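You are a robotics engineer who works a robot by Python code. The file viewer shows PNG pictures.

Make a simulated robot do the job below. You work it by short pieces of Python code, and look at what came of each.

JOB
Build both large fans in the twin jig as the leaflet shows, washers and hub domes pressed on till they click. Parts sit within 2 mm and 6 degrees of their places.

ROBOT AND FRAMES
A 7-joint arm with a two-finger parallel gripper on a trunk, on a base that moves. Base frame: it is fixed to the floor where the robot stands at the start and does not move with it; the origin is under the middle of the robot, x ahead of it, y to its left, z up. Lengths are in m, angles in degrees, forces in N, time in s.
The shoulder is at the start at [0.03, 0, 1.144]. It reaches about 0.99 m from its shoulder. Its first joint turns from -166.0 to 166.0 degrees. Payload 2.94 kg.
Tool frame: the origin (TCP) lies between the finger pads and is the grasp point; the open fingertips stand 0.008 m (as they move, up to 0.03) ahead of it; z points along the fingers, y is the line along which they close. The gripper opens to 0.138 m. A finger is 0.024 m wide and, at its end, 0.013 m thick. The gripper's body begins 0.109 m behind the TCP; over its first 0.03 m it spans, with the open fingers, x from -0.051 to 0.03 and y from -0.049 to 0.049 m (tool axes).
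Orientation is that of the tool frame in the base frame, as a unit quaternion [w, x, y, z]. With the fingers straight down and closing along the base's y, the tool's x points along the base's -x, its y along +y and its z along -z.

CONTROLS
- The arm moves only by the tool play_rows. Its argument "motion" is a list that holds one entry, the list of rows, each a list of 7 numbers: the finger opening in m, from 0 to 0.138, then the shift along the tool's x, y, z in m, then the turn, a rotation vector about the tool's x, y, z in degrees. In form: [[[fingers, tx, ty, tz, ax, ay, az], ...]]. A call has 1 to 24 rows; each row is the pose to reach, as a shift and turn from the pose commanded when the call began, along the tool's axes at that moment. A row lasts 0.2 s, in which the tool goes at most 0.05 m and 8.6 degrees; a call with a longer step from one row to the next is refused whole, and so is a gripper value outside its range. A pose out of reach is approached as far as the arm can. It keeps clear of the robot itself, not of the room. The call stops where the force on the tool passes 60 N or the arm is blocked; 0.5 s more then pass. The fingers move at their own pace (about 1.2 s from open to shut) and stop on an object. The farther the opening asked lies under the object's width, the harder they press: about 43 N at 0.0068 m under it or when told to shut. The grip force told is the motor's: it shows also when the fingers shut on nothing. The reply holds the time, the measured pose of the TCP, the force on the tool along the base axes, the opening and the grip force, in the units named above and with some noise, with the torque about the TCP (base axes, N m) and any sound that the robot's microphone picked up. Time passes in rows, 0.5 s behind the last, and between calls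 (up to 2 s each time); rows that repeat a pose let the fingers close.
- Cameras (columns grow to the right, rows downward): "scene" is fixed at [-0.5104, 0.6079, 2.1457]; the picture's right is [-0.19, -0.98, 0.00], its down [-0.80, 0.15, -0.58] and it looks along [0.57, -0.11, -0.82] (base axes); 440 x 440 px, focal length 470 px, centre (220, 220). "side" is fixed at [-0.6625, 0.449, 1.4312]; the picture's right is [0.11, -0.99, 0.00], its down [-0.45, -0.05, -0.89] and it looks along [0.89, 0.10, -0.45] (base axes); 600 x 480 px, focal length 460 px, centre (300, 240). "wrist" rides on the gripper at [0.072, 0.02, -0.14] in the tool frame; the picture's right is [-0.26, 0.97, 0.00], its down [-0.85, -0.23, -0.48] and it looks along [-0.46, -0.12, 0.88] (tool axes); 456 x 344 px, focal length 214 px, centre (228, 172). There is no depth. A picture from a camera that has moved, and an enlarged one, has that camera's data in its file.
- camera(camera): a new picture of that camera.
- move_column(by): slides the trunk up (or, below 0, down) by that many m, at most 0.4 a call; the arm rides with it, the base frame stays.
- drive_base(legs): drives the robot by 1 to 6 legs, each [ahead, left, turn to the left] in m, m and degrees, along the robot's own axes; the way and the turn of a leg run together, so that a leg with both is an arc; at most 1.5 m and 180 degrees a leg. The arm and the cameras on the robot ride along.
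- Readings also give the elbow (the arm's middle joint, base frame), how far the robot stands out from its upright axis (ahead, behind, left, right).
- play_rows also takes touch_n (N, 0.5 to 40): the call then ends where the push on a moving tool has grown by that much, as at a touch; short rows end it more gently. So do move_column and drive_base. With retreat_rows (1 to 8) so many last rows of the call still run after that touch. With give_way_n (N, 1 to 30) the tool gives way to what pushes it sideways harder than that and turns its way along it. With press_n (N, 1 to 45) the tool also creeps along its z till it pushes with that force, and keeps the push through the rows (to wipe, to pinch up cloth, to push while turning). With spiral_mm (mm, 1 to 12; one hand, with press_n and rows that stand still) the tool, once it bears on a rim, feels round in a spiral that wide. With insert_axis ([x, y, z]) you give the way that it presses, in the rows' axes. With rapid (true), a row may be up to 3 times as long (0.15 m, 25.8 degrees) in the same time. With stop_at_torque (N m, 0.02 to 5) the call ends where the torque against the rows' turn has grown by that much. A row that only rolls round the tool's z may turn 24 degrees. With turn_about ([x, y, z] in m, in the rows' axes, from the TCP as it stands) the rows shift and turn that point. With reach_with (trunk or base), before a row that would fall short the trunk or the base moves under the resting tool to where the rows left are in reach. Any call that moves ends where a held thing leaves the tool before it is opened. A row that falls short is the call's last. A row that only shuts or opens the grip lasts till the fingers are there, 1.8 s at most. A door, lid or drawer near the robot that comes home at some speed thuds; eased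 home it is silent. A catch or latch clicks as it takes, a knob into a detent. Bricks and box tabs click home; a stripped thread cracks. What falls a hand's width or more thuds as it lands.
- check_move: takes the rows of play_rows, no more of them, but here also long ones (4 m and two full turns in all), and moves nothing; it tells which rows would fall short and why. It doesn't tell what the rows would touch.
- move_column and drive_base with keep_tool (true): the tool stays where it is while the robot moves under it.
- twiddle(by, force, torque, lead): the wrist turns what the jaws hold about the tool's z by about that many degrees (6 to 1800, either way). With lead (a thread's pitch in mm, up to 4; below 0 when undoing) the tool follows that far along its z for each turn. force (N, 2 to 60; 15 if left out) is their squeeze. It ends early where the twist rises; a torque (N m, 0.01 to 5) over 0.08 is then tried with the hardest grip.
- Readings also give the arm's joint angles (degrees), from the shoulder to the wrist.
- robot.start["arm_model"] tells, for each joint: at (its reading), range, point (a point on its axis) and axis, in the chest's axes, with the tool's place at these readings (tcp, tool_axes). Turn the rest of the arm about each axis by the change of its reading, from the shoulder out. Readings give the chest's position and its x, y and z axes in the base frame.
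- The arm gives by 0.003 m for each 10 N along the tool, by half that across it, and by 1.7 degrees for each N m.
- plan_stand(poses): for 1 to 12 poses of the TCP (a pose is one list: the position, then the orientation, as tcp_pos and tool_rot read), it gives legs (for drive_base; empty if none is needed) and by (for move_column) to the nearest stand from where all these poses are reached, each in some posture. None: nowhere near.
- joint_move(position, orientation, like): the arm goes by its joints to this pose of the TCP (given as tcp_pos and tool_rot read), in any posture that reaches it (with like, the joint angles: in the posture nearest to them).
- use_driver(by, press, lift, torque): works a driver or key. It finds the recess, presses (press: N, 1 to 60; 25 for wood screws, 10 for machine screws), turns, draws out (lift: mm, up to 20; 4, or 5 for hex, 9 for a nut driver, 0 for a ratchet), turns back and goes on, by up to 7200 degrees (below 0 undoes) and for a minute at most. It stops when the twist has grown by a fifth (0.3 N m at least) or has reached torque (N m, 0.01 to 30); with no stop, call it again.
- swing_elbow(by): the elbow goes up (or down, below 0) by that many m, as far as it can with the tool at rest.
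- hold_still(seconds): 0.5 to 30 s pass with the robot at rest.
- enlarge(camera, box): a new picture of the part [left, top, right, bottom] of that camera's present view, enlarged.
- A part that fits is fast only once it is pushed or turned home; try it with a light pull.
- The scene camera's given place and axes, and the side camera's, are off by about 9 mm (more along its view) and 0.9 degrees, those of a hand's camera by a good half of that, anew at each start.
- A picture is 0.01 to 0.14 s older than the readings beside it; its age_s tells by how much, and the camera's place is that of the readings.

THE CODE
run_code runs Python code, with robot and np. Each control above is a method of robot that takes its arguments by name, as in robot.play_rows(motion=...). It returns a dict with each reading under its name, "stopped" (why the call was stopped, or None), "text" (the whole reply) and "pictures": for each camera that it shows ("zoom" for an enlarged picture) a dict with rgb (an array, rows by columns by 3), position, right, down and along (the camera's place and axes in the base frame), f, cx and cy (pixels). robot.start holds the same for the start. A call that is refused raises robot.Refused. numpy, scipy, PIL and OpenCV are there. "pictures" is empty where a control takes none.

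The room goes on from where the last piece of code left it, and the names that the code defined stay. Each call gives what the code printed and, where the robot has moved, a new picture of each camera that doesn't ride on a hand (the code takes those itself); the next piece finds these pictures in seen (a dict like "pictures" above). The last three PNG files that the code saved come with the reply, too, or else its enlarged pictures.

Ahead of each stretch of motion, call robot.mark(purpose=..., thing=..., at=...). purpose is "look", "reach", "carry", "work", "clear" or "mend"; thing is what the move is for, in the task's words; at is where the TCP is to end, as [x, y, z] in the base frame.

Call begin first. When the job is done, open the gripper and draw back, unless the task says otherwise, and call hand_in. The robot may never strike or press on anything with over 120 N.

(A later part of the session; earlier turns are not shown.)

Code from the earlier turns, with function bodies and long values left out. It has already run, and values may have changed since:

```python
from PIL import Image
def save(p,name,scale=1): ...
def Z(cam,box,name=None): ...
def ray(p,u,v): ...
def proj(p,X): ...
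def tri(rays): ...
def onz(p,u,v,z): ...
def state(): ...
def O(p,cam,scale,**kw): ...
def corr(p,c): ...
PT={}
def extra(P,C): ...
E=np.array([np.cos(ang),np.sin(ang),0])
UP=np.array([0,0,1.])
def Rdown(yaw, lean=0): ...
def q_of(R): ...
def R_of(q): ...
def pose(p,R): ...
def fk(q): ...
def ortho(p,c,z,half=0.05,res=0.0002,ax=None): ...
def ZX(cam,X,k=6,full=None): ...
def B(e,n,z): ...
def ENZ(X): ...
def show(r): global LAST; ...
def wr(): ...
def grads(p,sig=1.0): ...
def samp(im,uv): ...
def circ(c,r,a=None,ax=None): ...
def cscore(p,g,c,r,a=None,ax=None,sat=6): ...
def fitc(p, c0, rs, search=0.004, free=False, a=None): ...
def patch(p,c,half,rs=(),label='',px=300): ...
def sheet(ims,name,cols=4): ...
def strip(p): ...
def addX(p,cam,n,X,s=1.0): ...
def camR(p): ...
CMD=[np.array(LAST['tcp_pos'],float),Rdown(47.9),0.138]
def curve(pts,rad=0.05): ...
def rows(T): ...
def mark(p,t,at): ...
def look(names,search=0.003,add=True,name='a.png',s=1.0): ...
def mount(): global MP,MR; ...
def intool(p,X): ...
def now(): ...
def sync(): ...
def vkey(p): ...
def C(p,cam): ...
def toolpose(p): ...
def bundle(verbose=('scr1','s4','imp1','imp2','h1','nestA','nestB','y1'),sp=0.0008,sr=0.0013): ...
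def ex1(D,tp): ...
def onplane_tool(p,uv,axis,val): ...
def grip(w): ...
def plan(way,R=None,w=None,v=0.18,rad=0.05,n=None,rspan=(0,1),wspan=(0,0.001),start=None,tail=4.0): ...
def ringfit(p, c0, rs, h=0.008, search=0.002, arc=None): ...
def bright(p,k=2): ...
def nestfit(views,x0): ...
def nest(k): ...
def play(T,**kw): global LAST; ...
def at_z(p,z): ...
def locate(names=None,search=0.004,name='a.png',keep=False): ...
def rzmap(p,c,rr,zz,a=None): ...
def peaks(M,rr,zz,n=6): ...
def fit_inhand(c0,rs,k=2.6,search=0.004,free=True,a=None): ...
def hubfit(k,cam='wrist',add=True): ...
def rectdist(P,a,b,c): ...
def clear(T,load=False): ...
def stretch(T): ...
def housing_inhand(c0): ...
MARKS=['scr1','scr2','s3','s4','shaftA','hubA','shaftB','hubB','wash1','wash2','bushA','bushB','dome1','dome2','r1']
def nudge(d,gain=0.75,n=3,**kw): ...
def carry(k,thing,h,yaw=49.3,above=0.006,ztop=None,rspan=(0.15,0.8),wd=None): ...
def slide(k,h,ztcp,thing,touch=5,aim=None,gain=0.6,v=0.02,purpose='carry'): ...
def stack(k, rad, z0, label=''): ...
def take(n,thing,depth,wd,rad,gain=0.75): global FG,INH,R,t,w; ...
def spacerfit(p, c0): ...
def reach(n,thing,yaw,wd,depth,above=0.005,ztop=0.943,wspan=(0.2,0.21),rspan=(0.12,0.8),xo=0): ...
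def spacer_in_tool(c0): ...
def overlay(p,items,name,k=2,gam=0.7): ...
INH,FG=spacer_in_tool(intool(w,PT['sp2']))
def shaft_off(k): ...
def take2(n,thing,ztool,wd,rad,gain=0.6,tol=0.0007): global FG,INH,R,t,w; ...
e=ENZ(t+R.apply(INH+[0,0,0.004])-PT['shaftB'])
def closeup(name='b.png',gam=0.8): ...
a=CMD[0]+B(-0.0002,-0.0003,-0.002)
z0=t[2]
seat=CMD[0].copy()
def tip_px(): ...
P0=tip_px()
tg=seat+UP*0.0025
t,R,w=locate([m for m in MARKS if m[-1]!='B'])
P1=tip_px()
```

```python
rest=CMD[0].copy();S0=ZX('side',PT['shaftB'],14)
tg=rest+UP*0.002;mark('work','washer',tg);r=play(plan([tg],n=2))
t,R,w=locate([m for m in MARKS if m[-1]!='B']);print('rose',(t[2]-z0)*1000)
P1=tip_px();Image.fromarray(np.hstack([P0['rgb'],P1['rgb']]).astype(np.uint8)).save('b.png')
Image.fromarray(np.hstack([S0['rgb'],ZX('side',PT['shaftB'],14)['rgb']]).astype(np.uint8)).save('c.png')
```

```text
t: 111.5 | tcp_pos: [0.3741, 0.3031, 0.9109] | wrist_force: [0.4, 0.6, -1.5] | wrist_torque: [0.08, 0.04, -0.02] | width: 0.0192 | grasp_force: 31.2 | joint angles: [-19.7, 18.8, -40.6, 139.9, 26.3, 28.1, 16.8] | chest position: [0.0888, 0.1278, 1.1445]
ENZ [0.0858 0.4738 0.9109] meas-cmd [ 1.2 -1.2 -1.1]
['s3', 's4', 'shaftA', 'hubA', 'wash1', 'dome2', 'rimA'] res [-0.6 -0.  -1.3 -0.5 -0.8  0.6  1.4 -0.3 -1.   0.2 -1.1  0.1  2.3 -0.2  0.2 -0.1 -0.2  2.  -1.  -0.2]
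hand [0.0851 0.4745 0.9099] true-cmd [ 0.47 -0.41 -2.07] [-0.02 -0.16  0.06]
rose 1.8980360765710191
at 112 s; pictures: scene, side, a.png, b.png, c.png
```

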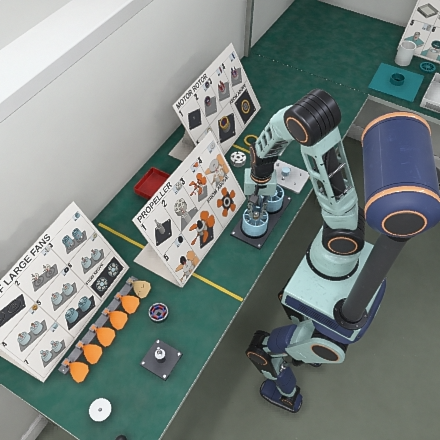

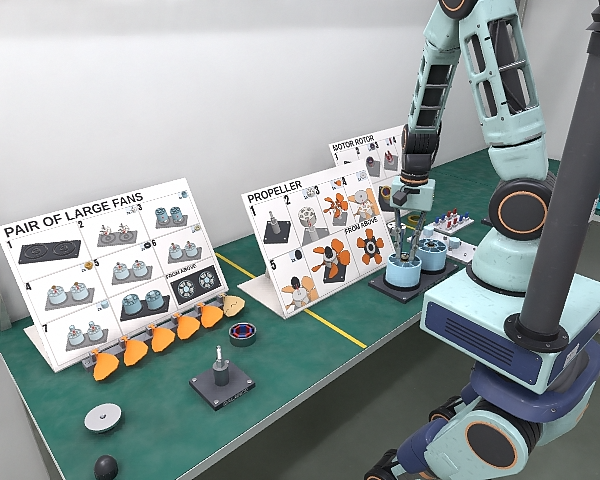

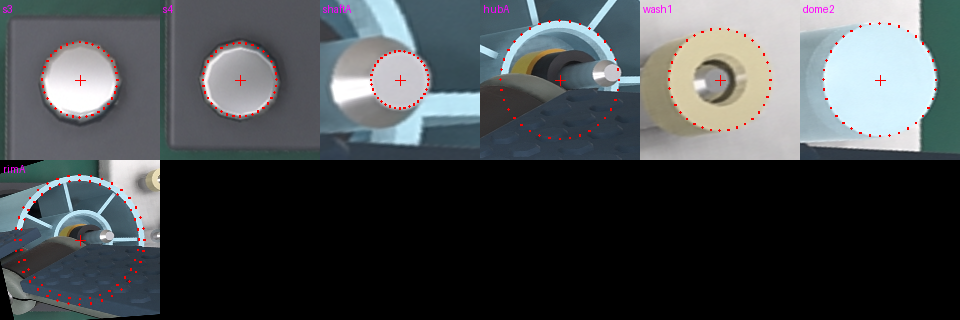

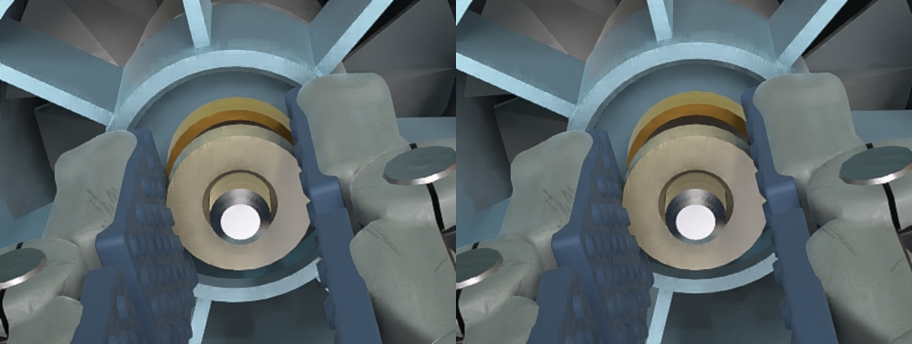

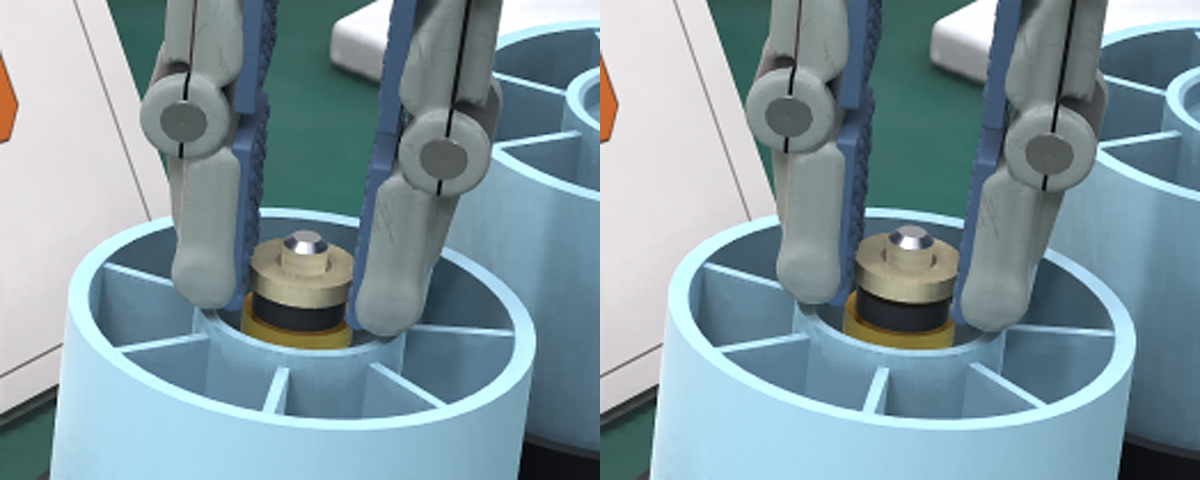

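```python
tg=rest-UP*0.0008;mark('clear','washer',tg)
r=play([(tg,CMD[1],0.0),(tg,CMD[1],0.0),(tg,CMD[1],0.0285)])
assert r['width']>0.026
t,R,w=reach('wash1','washer',-20,0.0285,0.005,above=0.006,ztop=0.945)
take2('wash1','washer',0.0252,0.0,[0.0098])
save(ZX('side',PT['shaftB'],12),'c.png')
```

```text
t: 112.4 | tcp_pos: [0.374, 0.3038, 0.9074] | wrist_force: [0.7, -0.2, -0.5] | mean force: [-0.13, 0.35, 1.87] | wrist_torque: [-0.01, 0.02, 0.02] | width: 0.0282 | grasp_force: 0.0 | joint angles: [-19.2, 19.4, -40.0, 139.9, 27.0, 27.7, 16.2] | chest position: [0.0888, 0.1278, 1.1445]
ENZ [0.0853 0.4742 0.9074] meas-cmd [ 0.7 -0.7 -1.8]
t: 115.3 | tcp_pos: [0.5982, 0.1841, 0.8513] | wrist_force: [-0.4, 0.7, 0.4] | wrist_torque: [0.01, -0.02, 0.02] | width: 0.0282 | grasp_force: 0.2 | joint angles: [18.1, 47.1, -33.9, 103.7, 38.1, 41.3, -5.5] | chest position: [0.0888, 0.1278, 1.1444]
ENZ [0.3333 0.5297 0.8513] meas-cmd [-0.4 -1.9 -1.2]
['scr1', 'scr2', 'wash1'] res [-0.   0.2 -0.3 -0.3  0.2  0.   0.1 -0.1  0.   0.2 -0.1 -0.9]
hand [0.3334 0.5309 0.8508] true-cmd [-0.3  -0.77 -1.69] [-0.1   0.    0.14]
wash1 in tool [-0.5763  0.66   29.905 ]
t: 116.3 | tcp_pos: [0.5981, 0.1835, 0.8447] | wrist_force: [0.9, 0.9, -0.3] | wrist_torque: [0.01, -0.02, 0.0] | width: 0.0282 | grasp_force: 0.0 | joint angles: [18.6, 47.7, -33.3, 103.7, 38.5, 40.6, -5.9] | chest position: [0.0887, 0.1277, 1.1444]
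ENZ [0.3336 0.5292 0.8447] meas-cmd [-0.3 -2.9 -1.7]
['scr1', 'scr2', 'wash1'] res [-0.1 -0.4  0.3  0.2  0.1 -0.1  0.1  0.3  0.   1.5 -1.1  0.5]
hand [0.3337 0.5306 0.8443] true-cmd [-0.19 -1.56 -2.09] [-0.16 -0.01  0.1 ]
in hand [-0.4228  1.0456 23.4093] [9.8255] 1.83
t: 117.4 | tcp_pos: [0.6, 0.1841, 0.8458] | wrist_force: [-0.5, -0.1, -0.6] | mean force: [0.04, -0.02, -0.05] | wrist_torque: [-0.01, 0.01, -0.02] | width: 0.0197 | grasp_force: 42.7 | joint angles: [18.4, 47.5, -33.5, 103.7, 38.3, 40.8, -5.8] | chest position: [0.0888, 0.1278, 1.1444]
ENZ [0.3347 0.5309 0.8458] meas-cmd [ 1.1 -2.  -2.3]
['scr1', 'scr2'] res [-0.2 -0.2  0.2  0.1  0.   0.1 -0.   0.1 -0.3  0.4]
hand [0.3336 0.5309 0.8465] true-cmd [-0.04 -2.01 -1.67] [-0.06  0.    0.14]
was [-0.4326  0.6793 25.6127]
in hand [-0.641   0.0159 25.6133] [9.767] 1.5
at 117 s; pictures: scene, side, a.png, b.png, c.png
```

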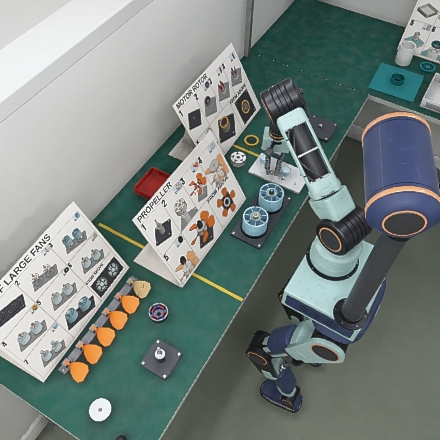

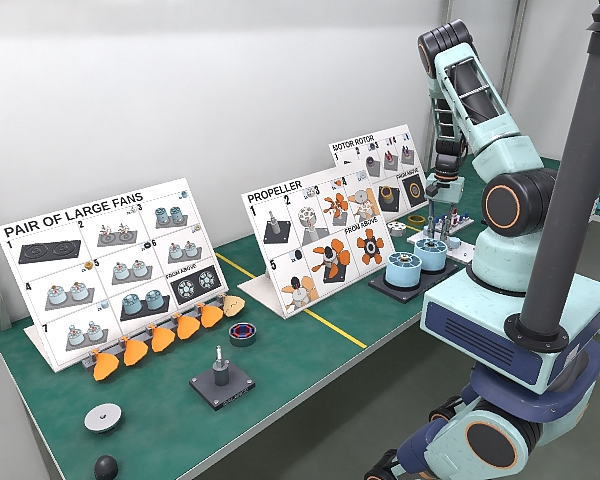

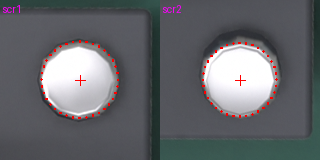

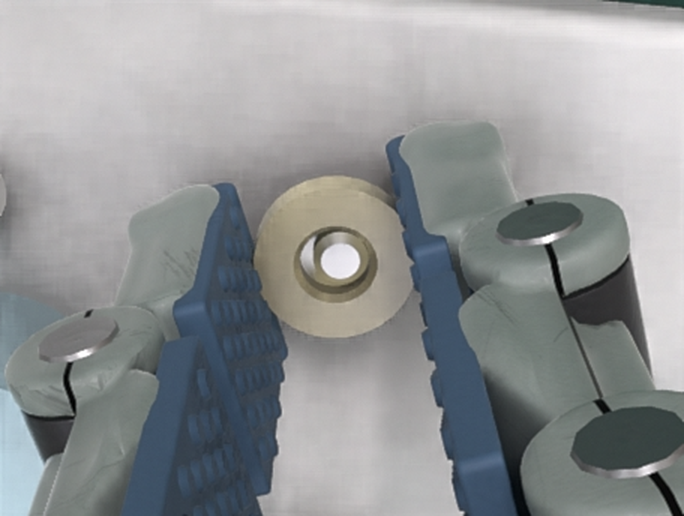

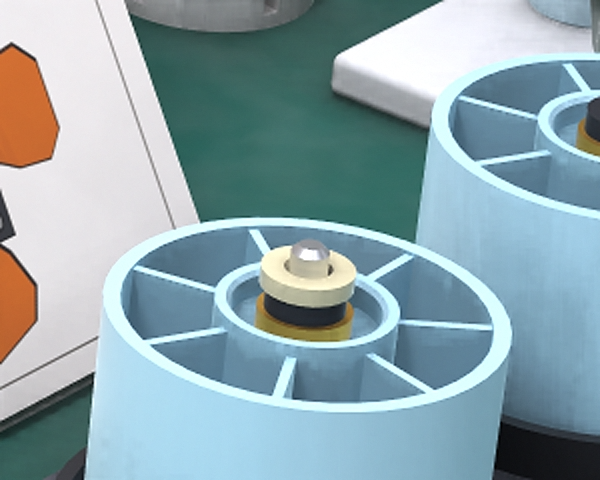

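```python
t,R,w=carry('A','washer',0.004,yaw=-20,above=0.0042)
I2,F,im=fit_inhand(INH,[0.0098],k=4.5,search=0.002)
e=ENZ(t+R.apply(INH+[0,0,0.004])-PT['shaftA']);print('foot-shaft',e*1000)
closeup();d=shaft_off('A')
save(ZX('side',PT['shaftA'],14),'c.png')
```

```text
t: 119.9 | tcp_pos: [0.4646, 0.2253, 0.9231] | wrist_force: [-0.2, -0.8, 1.1] | wrist_torque: [0.04, 0.0, 0.02] | width: 0.0197 | grasp_force: 43.1 | joint angles: [-2.1, 24.7, -43.1, 129.1, 28.9, 35.9, 5.3] | chest position: [0.0887, 0.1278, 1.1442]
ENZ [0.2052 0.4738 0.9231] meas-cmd [ 1.  -0.9  0.2]
['scr2', 'dome2', 'rimA'] res [-0.2  0.6 -0.7  0.3  1.  -0.5 -0.3 -0.1  0.2  0.9  0.3 -0.6]
hand [0.2042 0.4742 0.9224] true-cmd [ 0.09 -0.46 -0.52] [-0.22 -0.06  0.1 ]
in hand [-0.6775  0.0535 25.6131] [9.8199] 1.75
foot-shaft [ 0.1201 -0.576   3.682 ]
top [0.2049 0.4744 0.8968]
shaft-part [ 0.7967  0.5294 -7.682 ] shaft [0.2057 0.4749 0.8891] 2.402694454745163 1.7
at 120 s; pictures: scene, side, a.png, b.png, c.png
```

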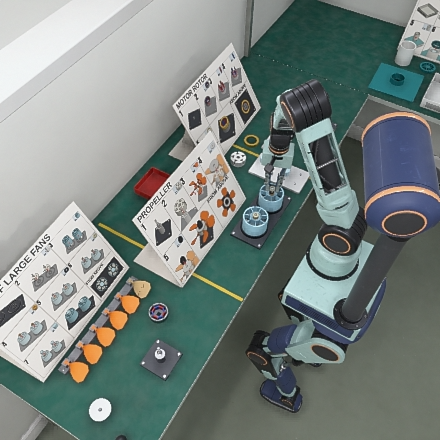

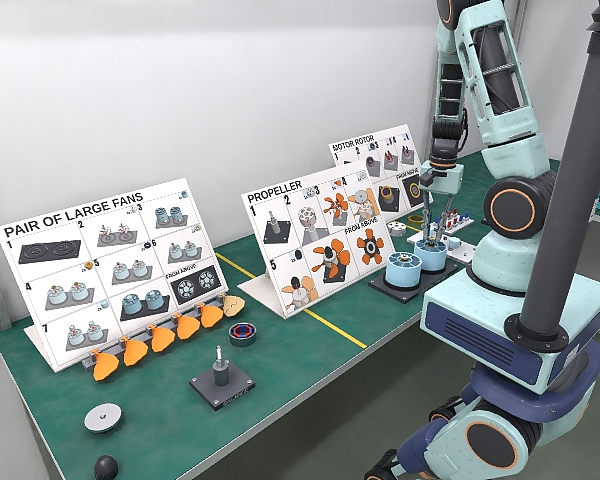

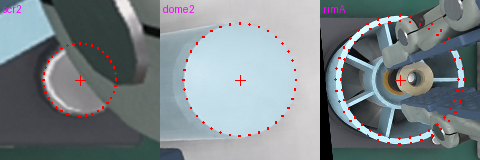

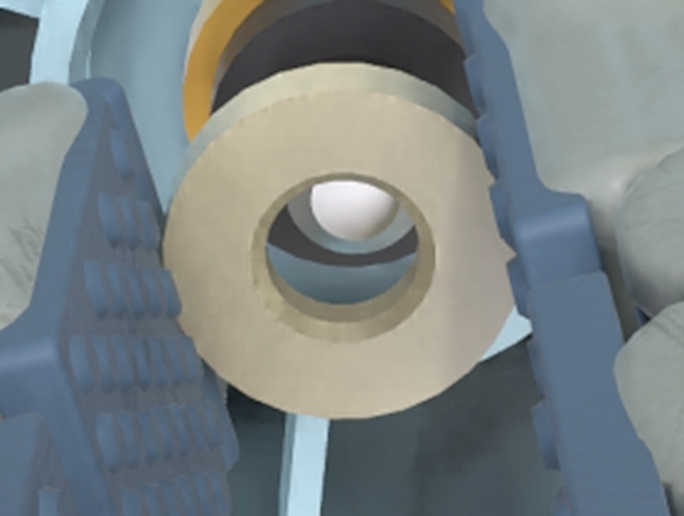

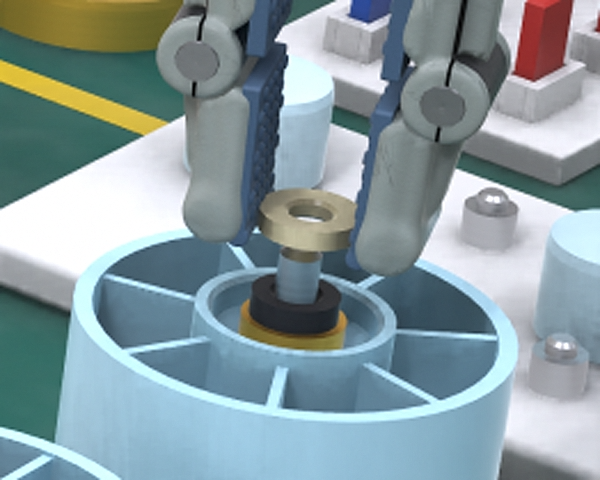

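```python
a=CMD[0]+B(0,-0.0001,-0.002);tg=at_z(a,0.9078)
mark('work','washer',tg)
r=play(plan([a,tg],v=0.015,tail=3,rad=0.001),touch_n=16)
t,R,w=locate([m for m in MARKS if m!='scr2']);I2,F,im=fit_inhand(INH,[0.0098],k=4.5,search=0.002);closeup();save(ZX('side',PT['shaftA'],14),'c.png')
```

```text
t: 121.6 | tcp_pos: [0.4643, 0.2253, 0.91] | wrist_force: [-0.8, -0.9, 8.4] | wrist_torque: [0.05, 0.0, -0.01] | width: 0.0197 | grasp_force: 42.4 | joint angles: [0.1, 26.5, -40.8, 129.4, 31.5, 34.0, 3.0] | chest position: [0.0883, 0.1277, 1.1444] | heard: snap
ENZ [0.205  0.4736 0.91  ] meas-cmd [ 0.8 -1.   2.2]
['shaftA', 'dome2', 'rimA'] res [ 1.1 -0.7 -1.5  0.1  0.6  0.4 -0.  -0.2  0.5  2.7 -0.3 -0.2]
hand [0.2043 0.4744 0.9092] true-cmd [ 0.16 -0.19  1.38] [ 0.   -0.12  0.1 ]
in hand [-0.6754  0.0189 25.6134] [9.8381] 1.92
top [0.205  0.4747 0.8836]
at 122 s; pictures: scene, side, a.png, b.png, c.png
```

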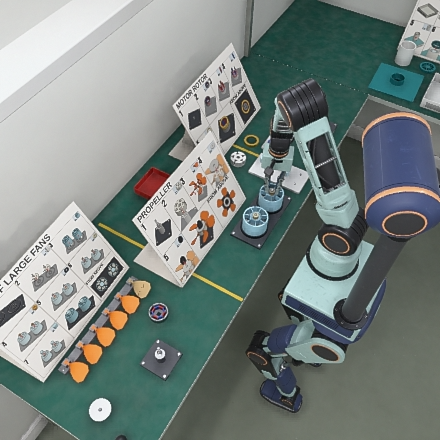

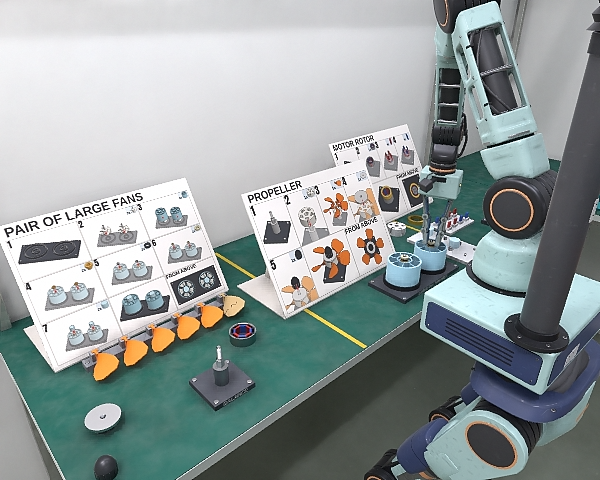

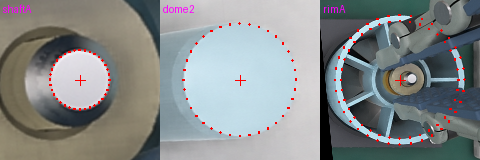

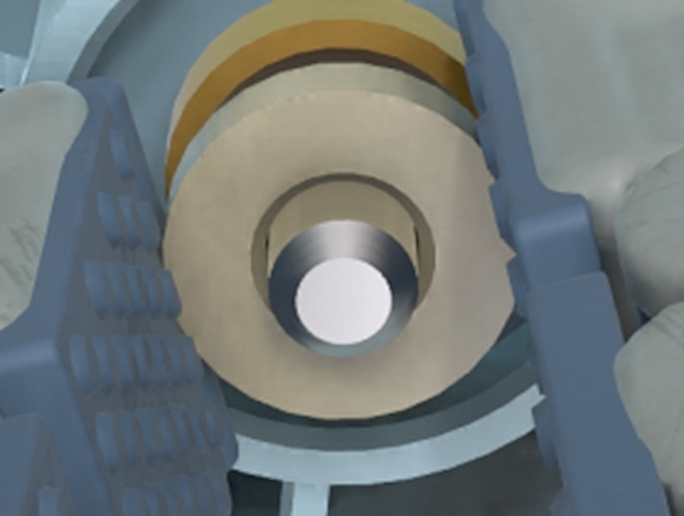

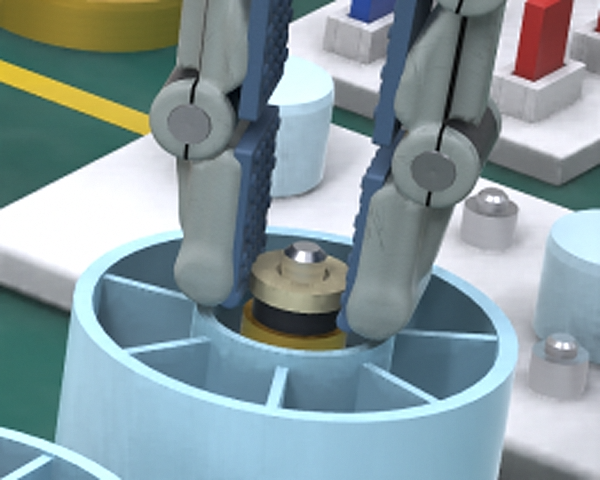

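```python
z0=t[2];P0=tip_px();S0=ZX('side',PT['shaftA'],14);rest=CMD[0]+UP*0.0025
tg=rest+UP*0.0025;mark('work','washer',tg);r=play(plan([tg],n=3,tail=3))
t,R,w=locate([m for m in MARKS if m not in('shaftA','scr2')]);print('rose',(t[2]-z0)*1000)
P1=tip_px();Image.fromarray(np.hstack([P0['rgb'],P1['rgb']]).astype(np.uint8)).save('b.png')
Image.fromarray(np.hstack([S0['rgb'],ZX('side',PT['shaftA'],14)['rgb']]).astype(np.uint8)).save('c.png')
```

```text
t: 122.4 | tcp_pos: [0.463, 0.2271, 0.9124] | wrist_force: [1.1, -0.5, -1.3] | wrist_torque: [0.01, -0.08, 0.01] | width: 0.0197 | grasp_force: 43.0 | joint angles: [-1.5, 26.4, -42.3, 129.6, 31.8, 34.4, 2.9] | chest position: [0.0889, 0.128, 1.1447]
ENZ [0.2028 0.4741 0.9124] meas-cmd [-1.4 -0.5 -0.4]
['dome2', 'rimA'] res [-0.5  0.2  0.6 -0.1 -0.1 -0.1  0.2  0.7  0.2 -0.2]
hand [0.2032 0.4745 0.9111] true-cmd [-0.96 -0.09 -1.75] [-0.04 -0.12  0.12]
rose 1.8693929959021638
at 122 s; pictures: scene, side, a.png, b.png, c.png
```

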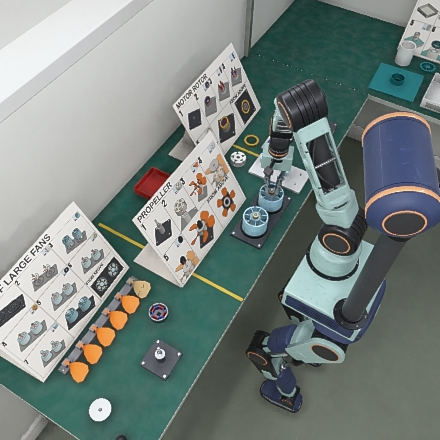

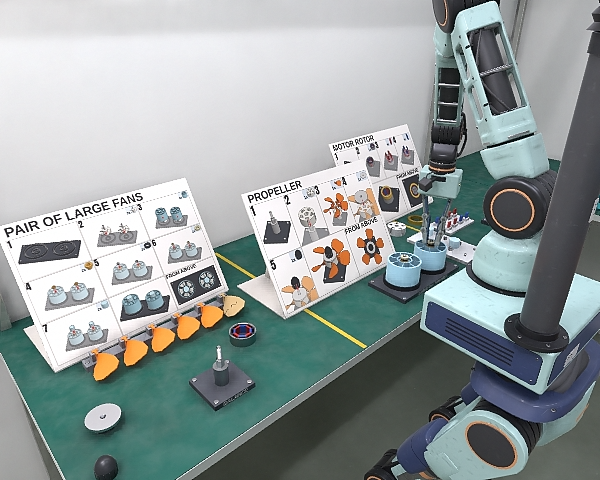

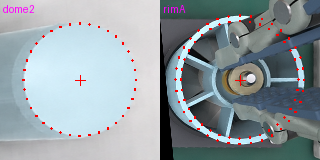

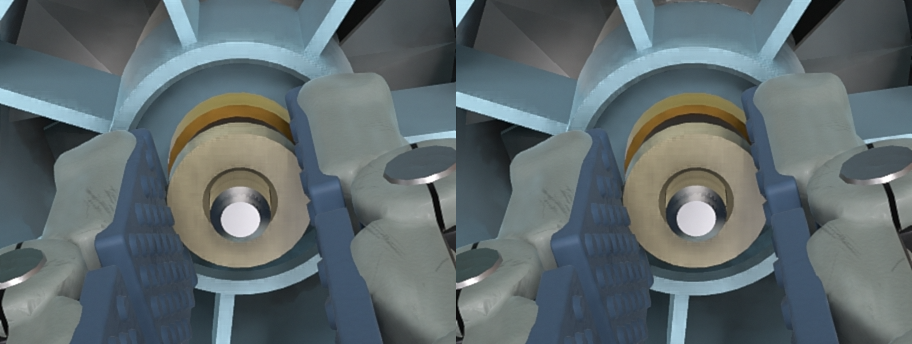

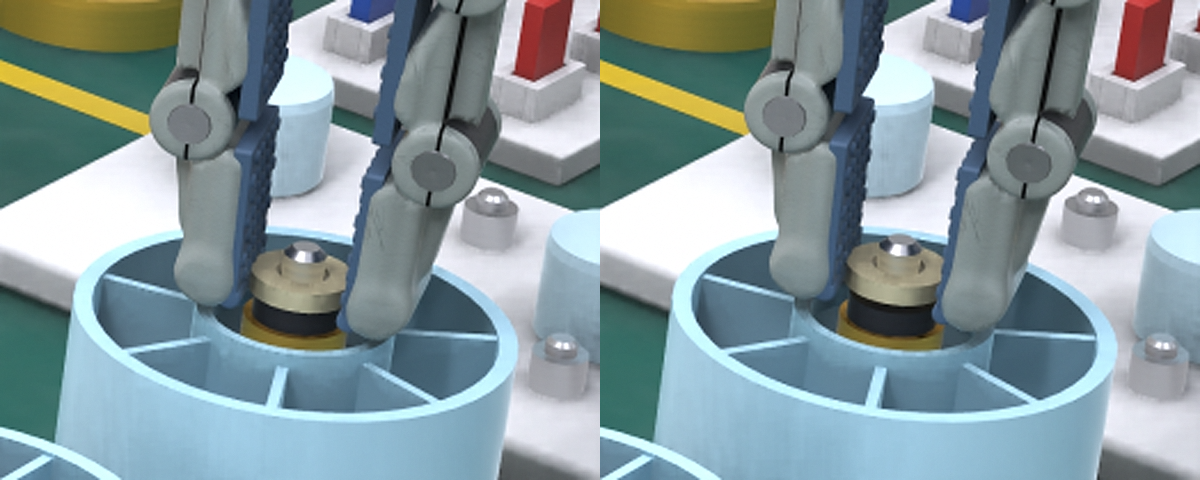

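```python
tg=rest-UP*0.0005+E*0.0003;mark('clear','washer',tg)
r=play([(tg,CMD[1],0.0),(tg,CMD[1],0.0),(tg,CMD[1],0.0285)])
assert r['width']>0.026
t,R,w=reach('dome1','hub dome',-30,0.042,0.013,above=0.007,ztop=0.945)
s,F,im=fit_inhand(intool(w,PT['dome1']),[0.0148],k=4.5,search=0.002);save(F,'b.png',1.5)
p=C(F,'wrist');c=t+R.apply(s);dv=ENZ(p['position']-c);a=np.arctan2(dv[1],dv[0])+np.linspace(-1.4,1.4,60)
rr=np.arange(0.013,0.018,0.0001);zz=np.arange(-0.028,0.001,0.0002);print(np.array(peaks(rzmap(p,c,rr,zz,a),rr,zz,6)))
save(ZX('side',(PT['shaftA']+PT['dome1'])/2,8),'c.png',1.5)
```

```text
t: 123.4 | tcp_pos: [0.4641, 0.2256, 0.9093] | wrist_force: [-0.2, -0.3, 0.2] | mean force: [0.35, -0.19, 0.84] | wrist_torque: [-0.02, 0.01, 0.01] | width: 0.0283 | grasp_force: 0.1 | joint angles: [-1.1, 26.9, -41.8, 129.7, 32.4, 33.9, 2.7] | chest position: [0.0887, 0.1278, 1.1447]
ENZ [0.2046 0.4737 0.9093] meas-cmd [ 0.2 -0.9 -0.5]
t: 126.1 | tcp_pos: [0.6674, 0.1981, 0.8546] | wrist_force: [-0.4, 1.4, 1.3] | wrist_torque: [0.02, -0.02, -0.01] | width: 0.0424 | grasp_force: 0.0 | joint angles: [18.7, 55.2, -37.0, 87.3, 39.4, 51.1, 8.4] | chest position: [0.0885, 0.1281, 1.143]
ENZ [0.3766 0.5855 0.8546] meas-cmd [-0.8 -1.2 -2.4]
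['dome1', 'dome2'] res [ 0.3  0.4 -0.3 -0.4 -0.  -0.1  0.2 -0.1  0.2 -1.3]
hand [0.376  0.5856 0.8544] true-cmd [-1.47 -1.07 -2.66] [-0.1   0.05  0.22]
dome1 in tool [-1.6726  0.8006 21.9388]
in hand [-1.5936  0.7363 21.939 ] [14.7909] 1.59
[[ 14.8   -0.     1.78]
 [ 15.4  -22.6    1.68]
 [ 15.5   -2.2    0.87]
 [ 17.2  -16.2    0.72]
 [ 17.8  -14.4    0.59]
 [ 15.7  -16.6    0.57]]
at 126 s; pictures: scene, side, a.png, b.png, c.png
```

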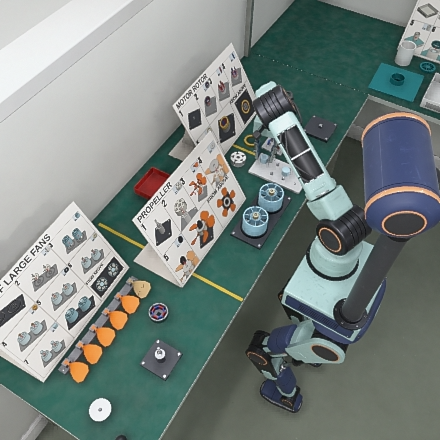

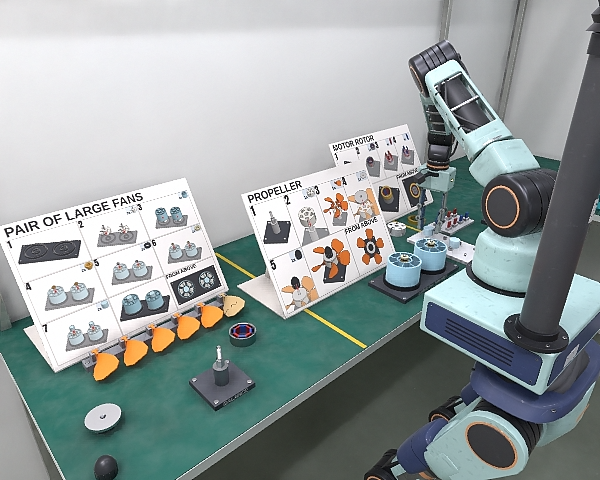

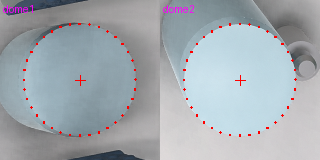

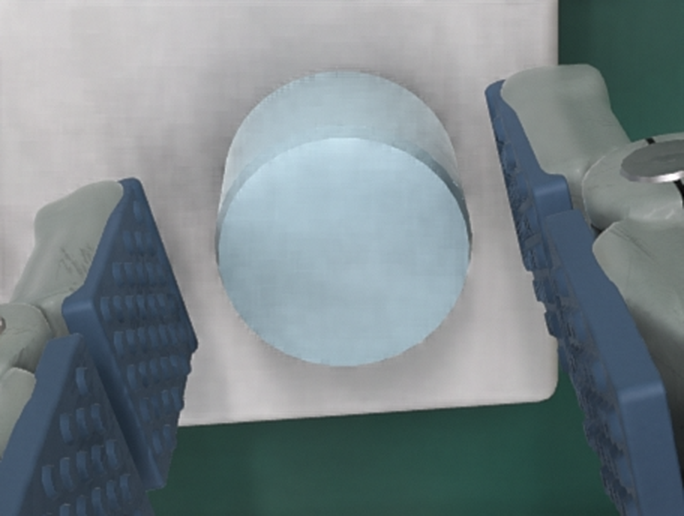

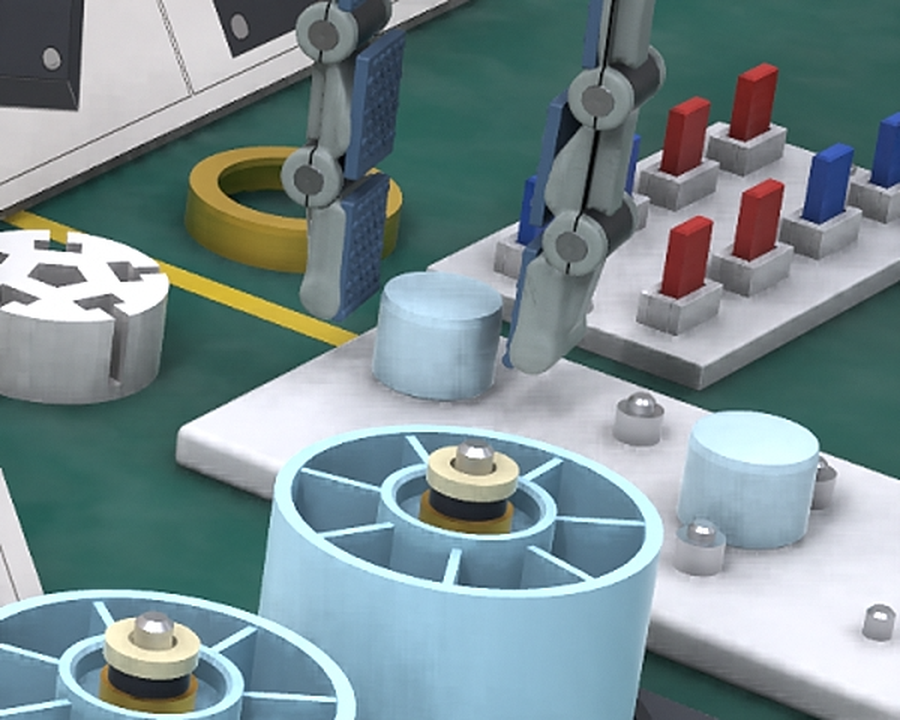

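```python
take('dome1','hub dome',0.0135,0.02,[0.0148],gain=0.7)
assert 0.027<LAST['width']<0.033
def carry_dome(k,yaw):
    Rp=Rdown(yaw);tg=PT['hub'+k]+UP*0.006-Rp.apply(INH+[0,0,0.0235]);ztop=tg[2]+0.032
    T=plan([at_z(CMD[0],ztop),at_z(tg,ztop),tg],Rp,rad=[(0.04,0.04),(0.035,0.015)],v=0.17,rspan=(0.15,0.8),tail=7)
    ck=robot.check_move(motion=rows(T))['text'];assert ck=='every row is in reach',ck
    print(np.round([ENZ(p-tg)*1000 for p,_,_ in T[-8:]],1))
    return T,tg
T,tg=carry_dome('B',-30)
```

```text
t: 127.4 | tcp_pos: [0.6678, 0.1975, 0.8522] | wrist_force: [-0.6, 0.1, -0.2] | wrist_torque: [-0.01, 0.0, 0.01] | width: 0.0308 | grasp_force: 39.9 | joint angles: [19.0, 55.7, -36.8, 86.9, 39.6, 51.0, 8.7] | chest position: [0.0885, 0.1281, 1.143]
ENZ [0.3773 0.5853 0.8522] meas-cmd [-1.2 -2.2  0. ]
['dome2'] res [ 0.   0.  -0.   0.  -0.   0.1  0.   0. ]
hand [0.3774 0.5863 0.8514] true-cmd [-1.06 -1.21 -0.77] [-0.05 -0.01 -0.35]
was [-0.1182  0.4646 18.9868]
in hand [-0.2986  0.0228 18.9871] [14.8637] 1.69
[[82.3 31.6 32. ]
 [52.9 20.3 32. ]
 [26.5 10.2 31.8]
 [ 6.   2.3 27.1]
 [ 0.   0.  13.6]
 [ 0.   0.   4.2]
 [ 0.   0.   0.5]
 [ 0.   0.   0. ]]
at 127 s; pictures: scene, side, a.png, b.png
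```

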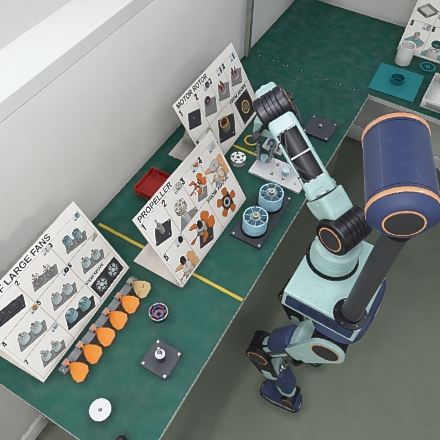

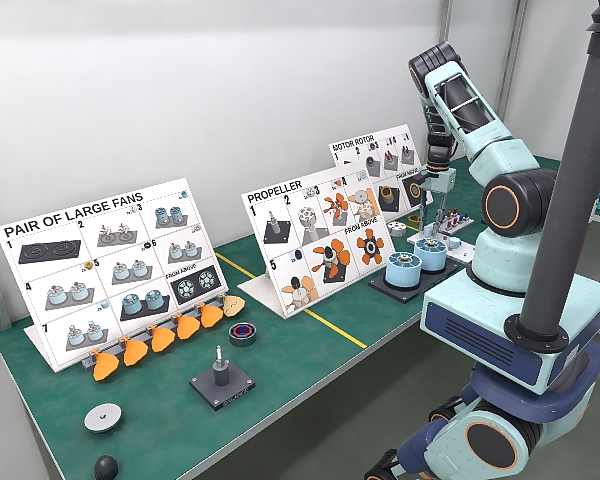

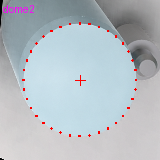

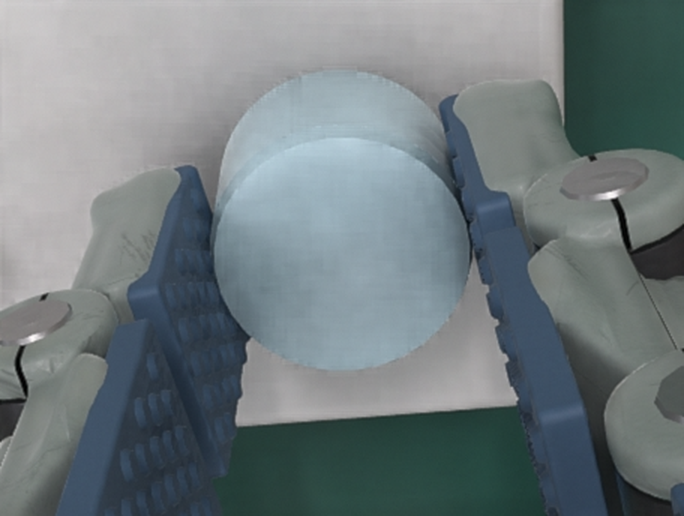

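```python
def carry_dome(k,yaw):
    global t,R,w
    Rp=Rdown(yaw);tg=PT['hub'+k]+UP*0.0115-Rp.apply(INH+[0,0,0.0235]);ztop=tg[2]+0.027
    T=plan([at_z(CMD[0],ztop),at_z(tg,ztop),tg],Rp,rad=[(0.04,0.04),(0.035,0.015)],v=0.17,rspan=(0.15,0.8),tail=7)
    ck=robot.check_move(motion=rows(T))['text'];assert ck=='every row is in reach',ck
    mark('carry','hub dome',tg);r=play(T)
    t,R,w=locate([m for m in MARKS if m!='shaft'+k]);dome_view(k)
def dome_view(k):
    I2,F,im=fit_inhand(INH,[0.0148],k=3.5,search=0.002)
    X=t+R.apply(I2);Fo=t+R.apply(I2+[0,0,0.0235]);print('top',ENZ(X),'foot-hub',ENZ(Fo-PT['hub'+k])*1000)
    it=[(X,0.01485,'red'),(Fo+UP*0.0008,0.0155,'red'),(PT['hub'+k],0.019,'blue'),(PT['rim'+k],0.042,'blue')]
    overlay(C(F,'wrist'),it,'b.png',gam=1);overlay(C(ZX('side',PT['shaft'+k],14),'side'),it,'c.png',gam=1.2)
carry_dome('B',-30)
```

```text
t: 131.2 | tcp_pos: [0.3744, 0.3029, 0.9287] | wrist_force: [0.9, 1.2, 1.2] | wrist_torque: [0.02, -0.01, -0.01] | width: 0.0308 | grasp_force: 39.5 | joint angles: [-28.2, 17.7, -50.0, 139.3, 26.1, 31.9, 35.1] | chest position: [0.0886, 0.1301, 1.145]
ENZ [0.0862 0.4738 0.9287] meas-cmd [ 0.7 -1.2 -0.1]
['s3', 's4', 'shaftA', 'hubA', 'dome2', 'rimA', 'rimB'] res [-0.7  0.2 -0.7  0.   0.   0.1  0.4 -0.4 -0.7  0.7  0.7 -0.2  0.2 -0.2 -0.2  0.1 -0.3  1.3 -0.7 -0.3]
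hand [0.0857 0.4746 0.9272] true-cmd [ 0.14 -0.38 -1.63] [-0.12  0.11 -0.36]
in hand [-0.327   0.0118 18.9871] [14.8725] 2.46
top [0.086  0.4746 0.9082] foot-hub [ 0.0965 -0.4817  9.8671]
at 131 s; pictures: scene, side, a.png, b.png, c.png
```

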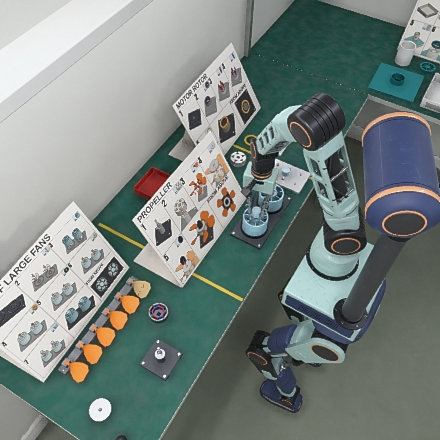

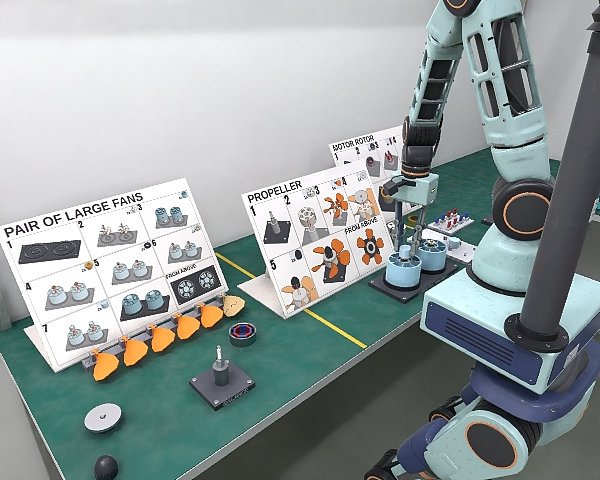

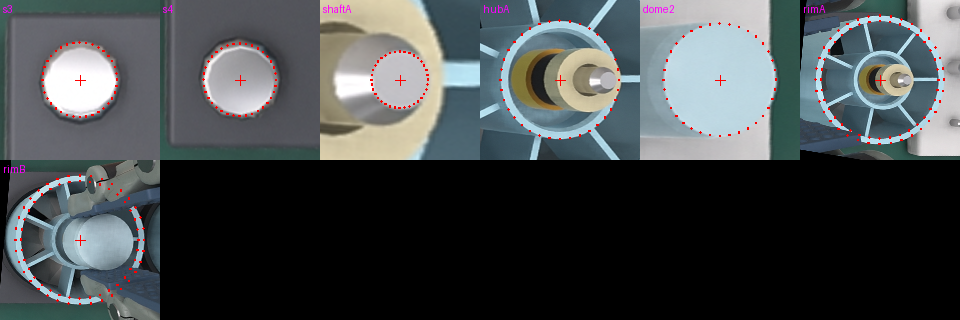

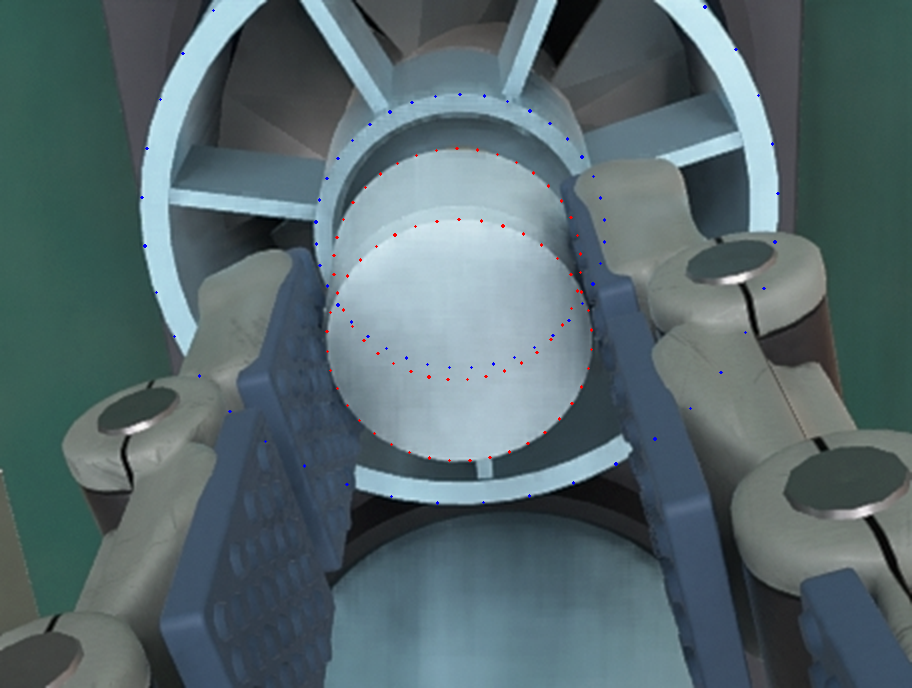

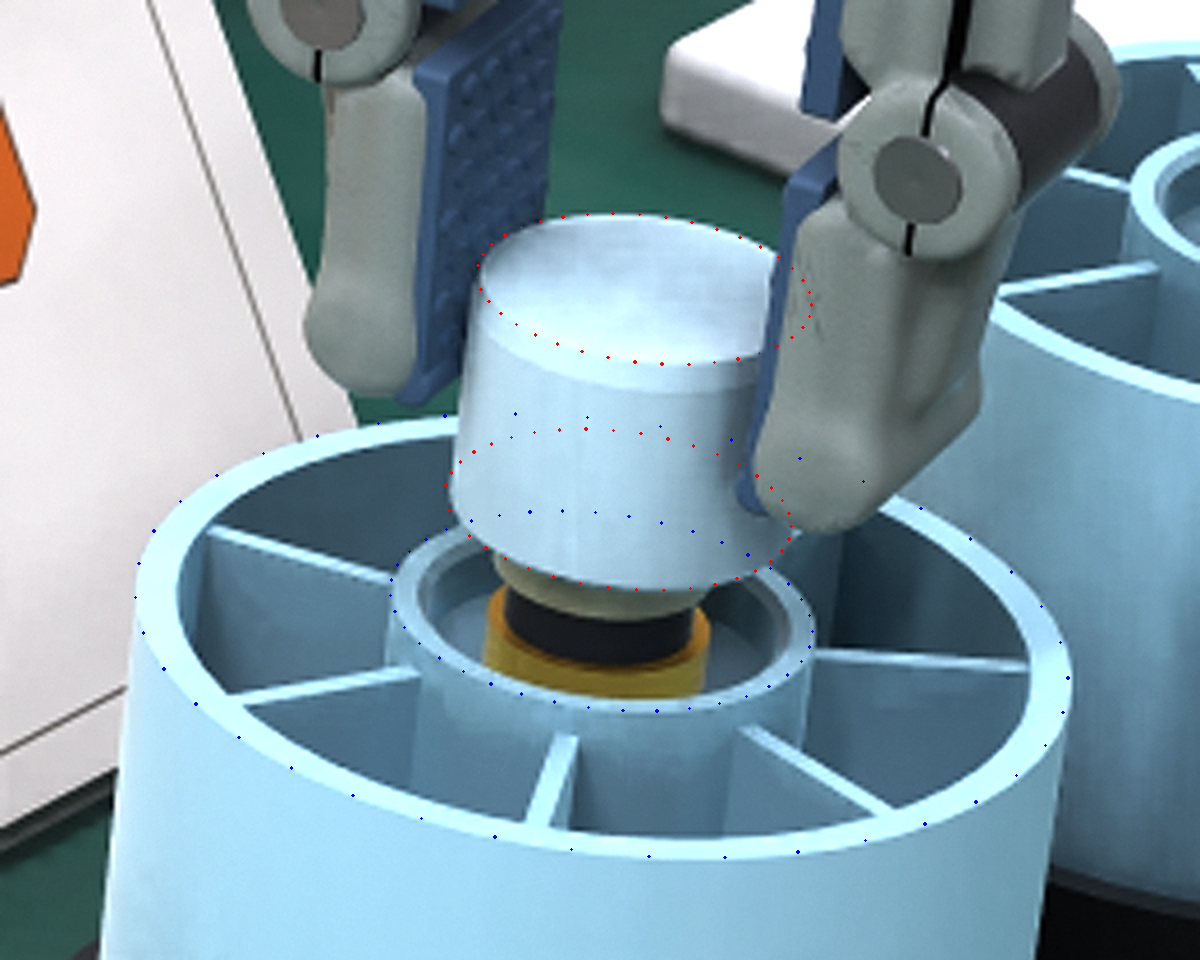

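```python
a=CMD[0]+B(-0.0001,-0.0001,-0.002);tg=at_z(a,0.9104)
mark('work','hub dome',tg)
r=play(plan([a,tg],v=0.018,tail=3,rad=0.001),touch_n=22)
t,R,w=locate([m for m in MARKS if m!='shaftB']);dome_view('B')
```

```text
t: 133.1 | tcp_pos: [0.3735, 0.3032, 0.9119] | wrist_force: [-0.3, -3.2, 7.0] | wrist_torque: [0.01, -0.05, -0.04] | width: 0.0308 | grasp_force: 39.3 | joint angles: [-24.2, 20.2, -45.9, 139.8, 30.8, 29.3, 30.8] | chest position: [0.0882, 0.1296, 1.1451] | heard: snap
ENZ [0.0853 0.4734 0.9119] meas-cmd [-0.1 -1.4  1.5]
['s3', 's4', 'shaftA', 'hubA', 'dome2', 'rimA', 'rimB'] res [-0.8 -0.4 -1.7 -0.4 -0.2  0.3  0.3 -0.4 -0.4  0.5  0.5 -0.2  1.1  0.3  0.2 -0.  -0.4  1.1 -1.1 -1.5]
hand [0.0857 0.4747 0.9109] true-cmd [ 0.27 -0.17  0.45] [ 0.06  0.12 -0.38]
in hand [-0.3391  0.0086 18.987 ] [14.8702] 2.62
top [0.086  0.4748 0.8919] foot-hub [ 0.1223 -0.2324 -6.4916]
at 133 s; pictures: scene, side, a.png, b.png, c.png
```

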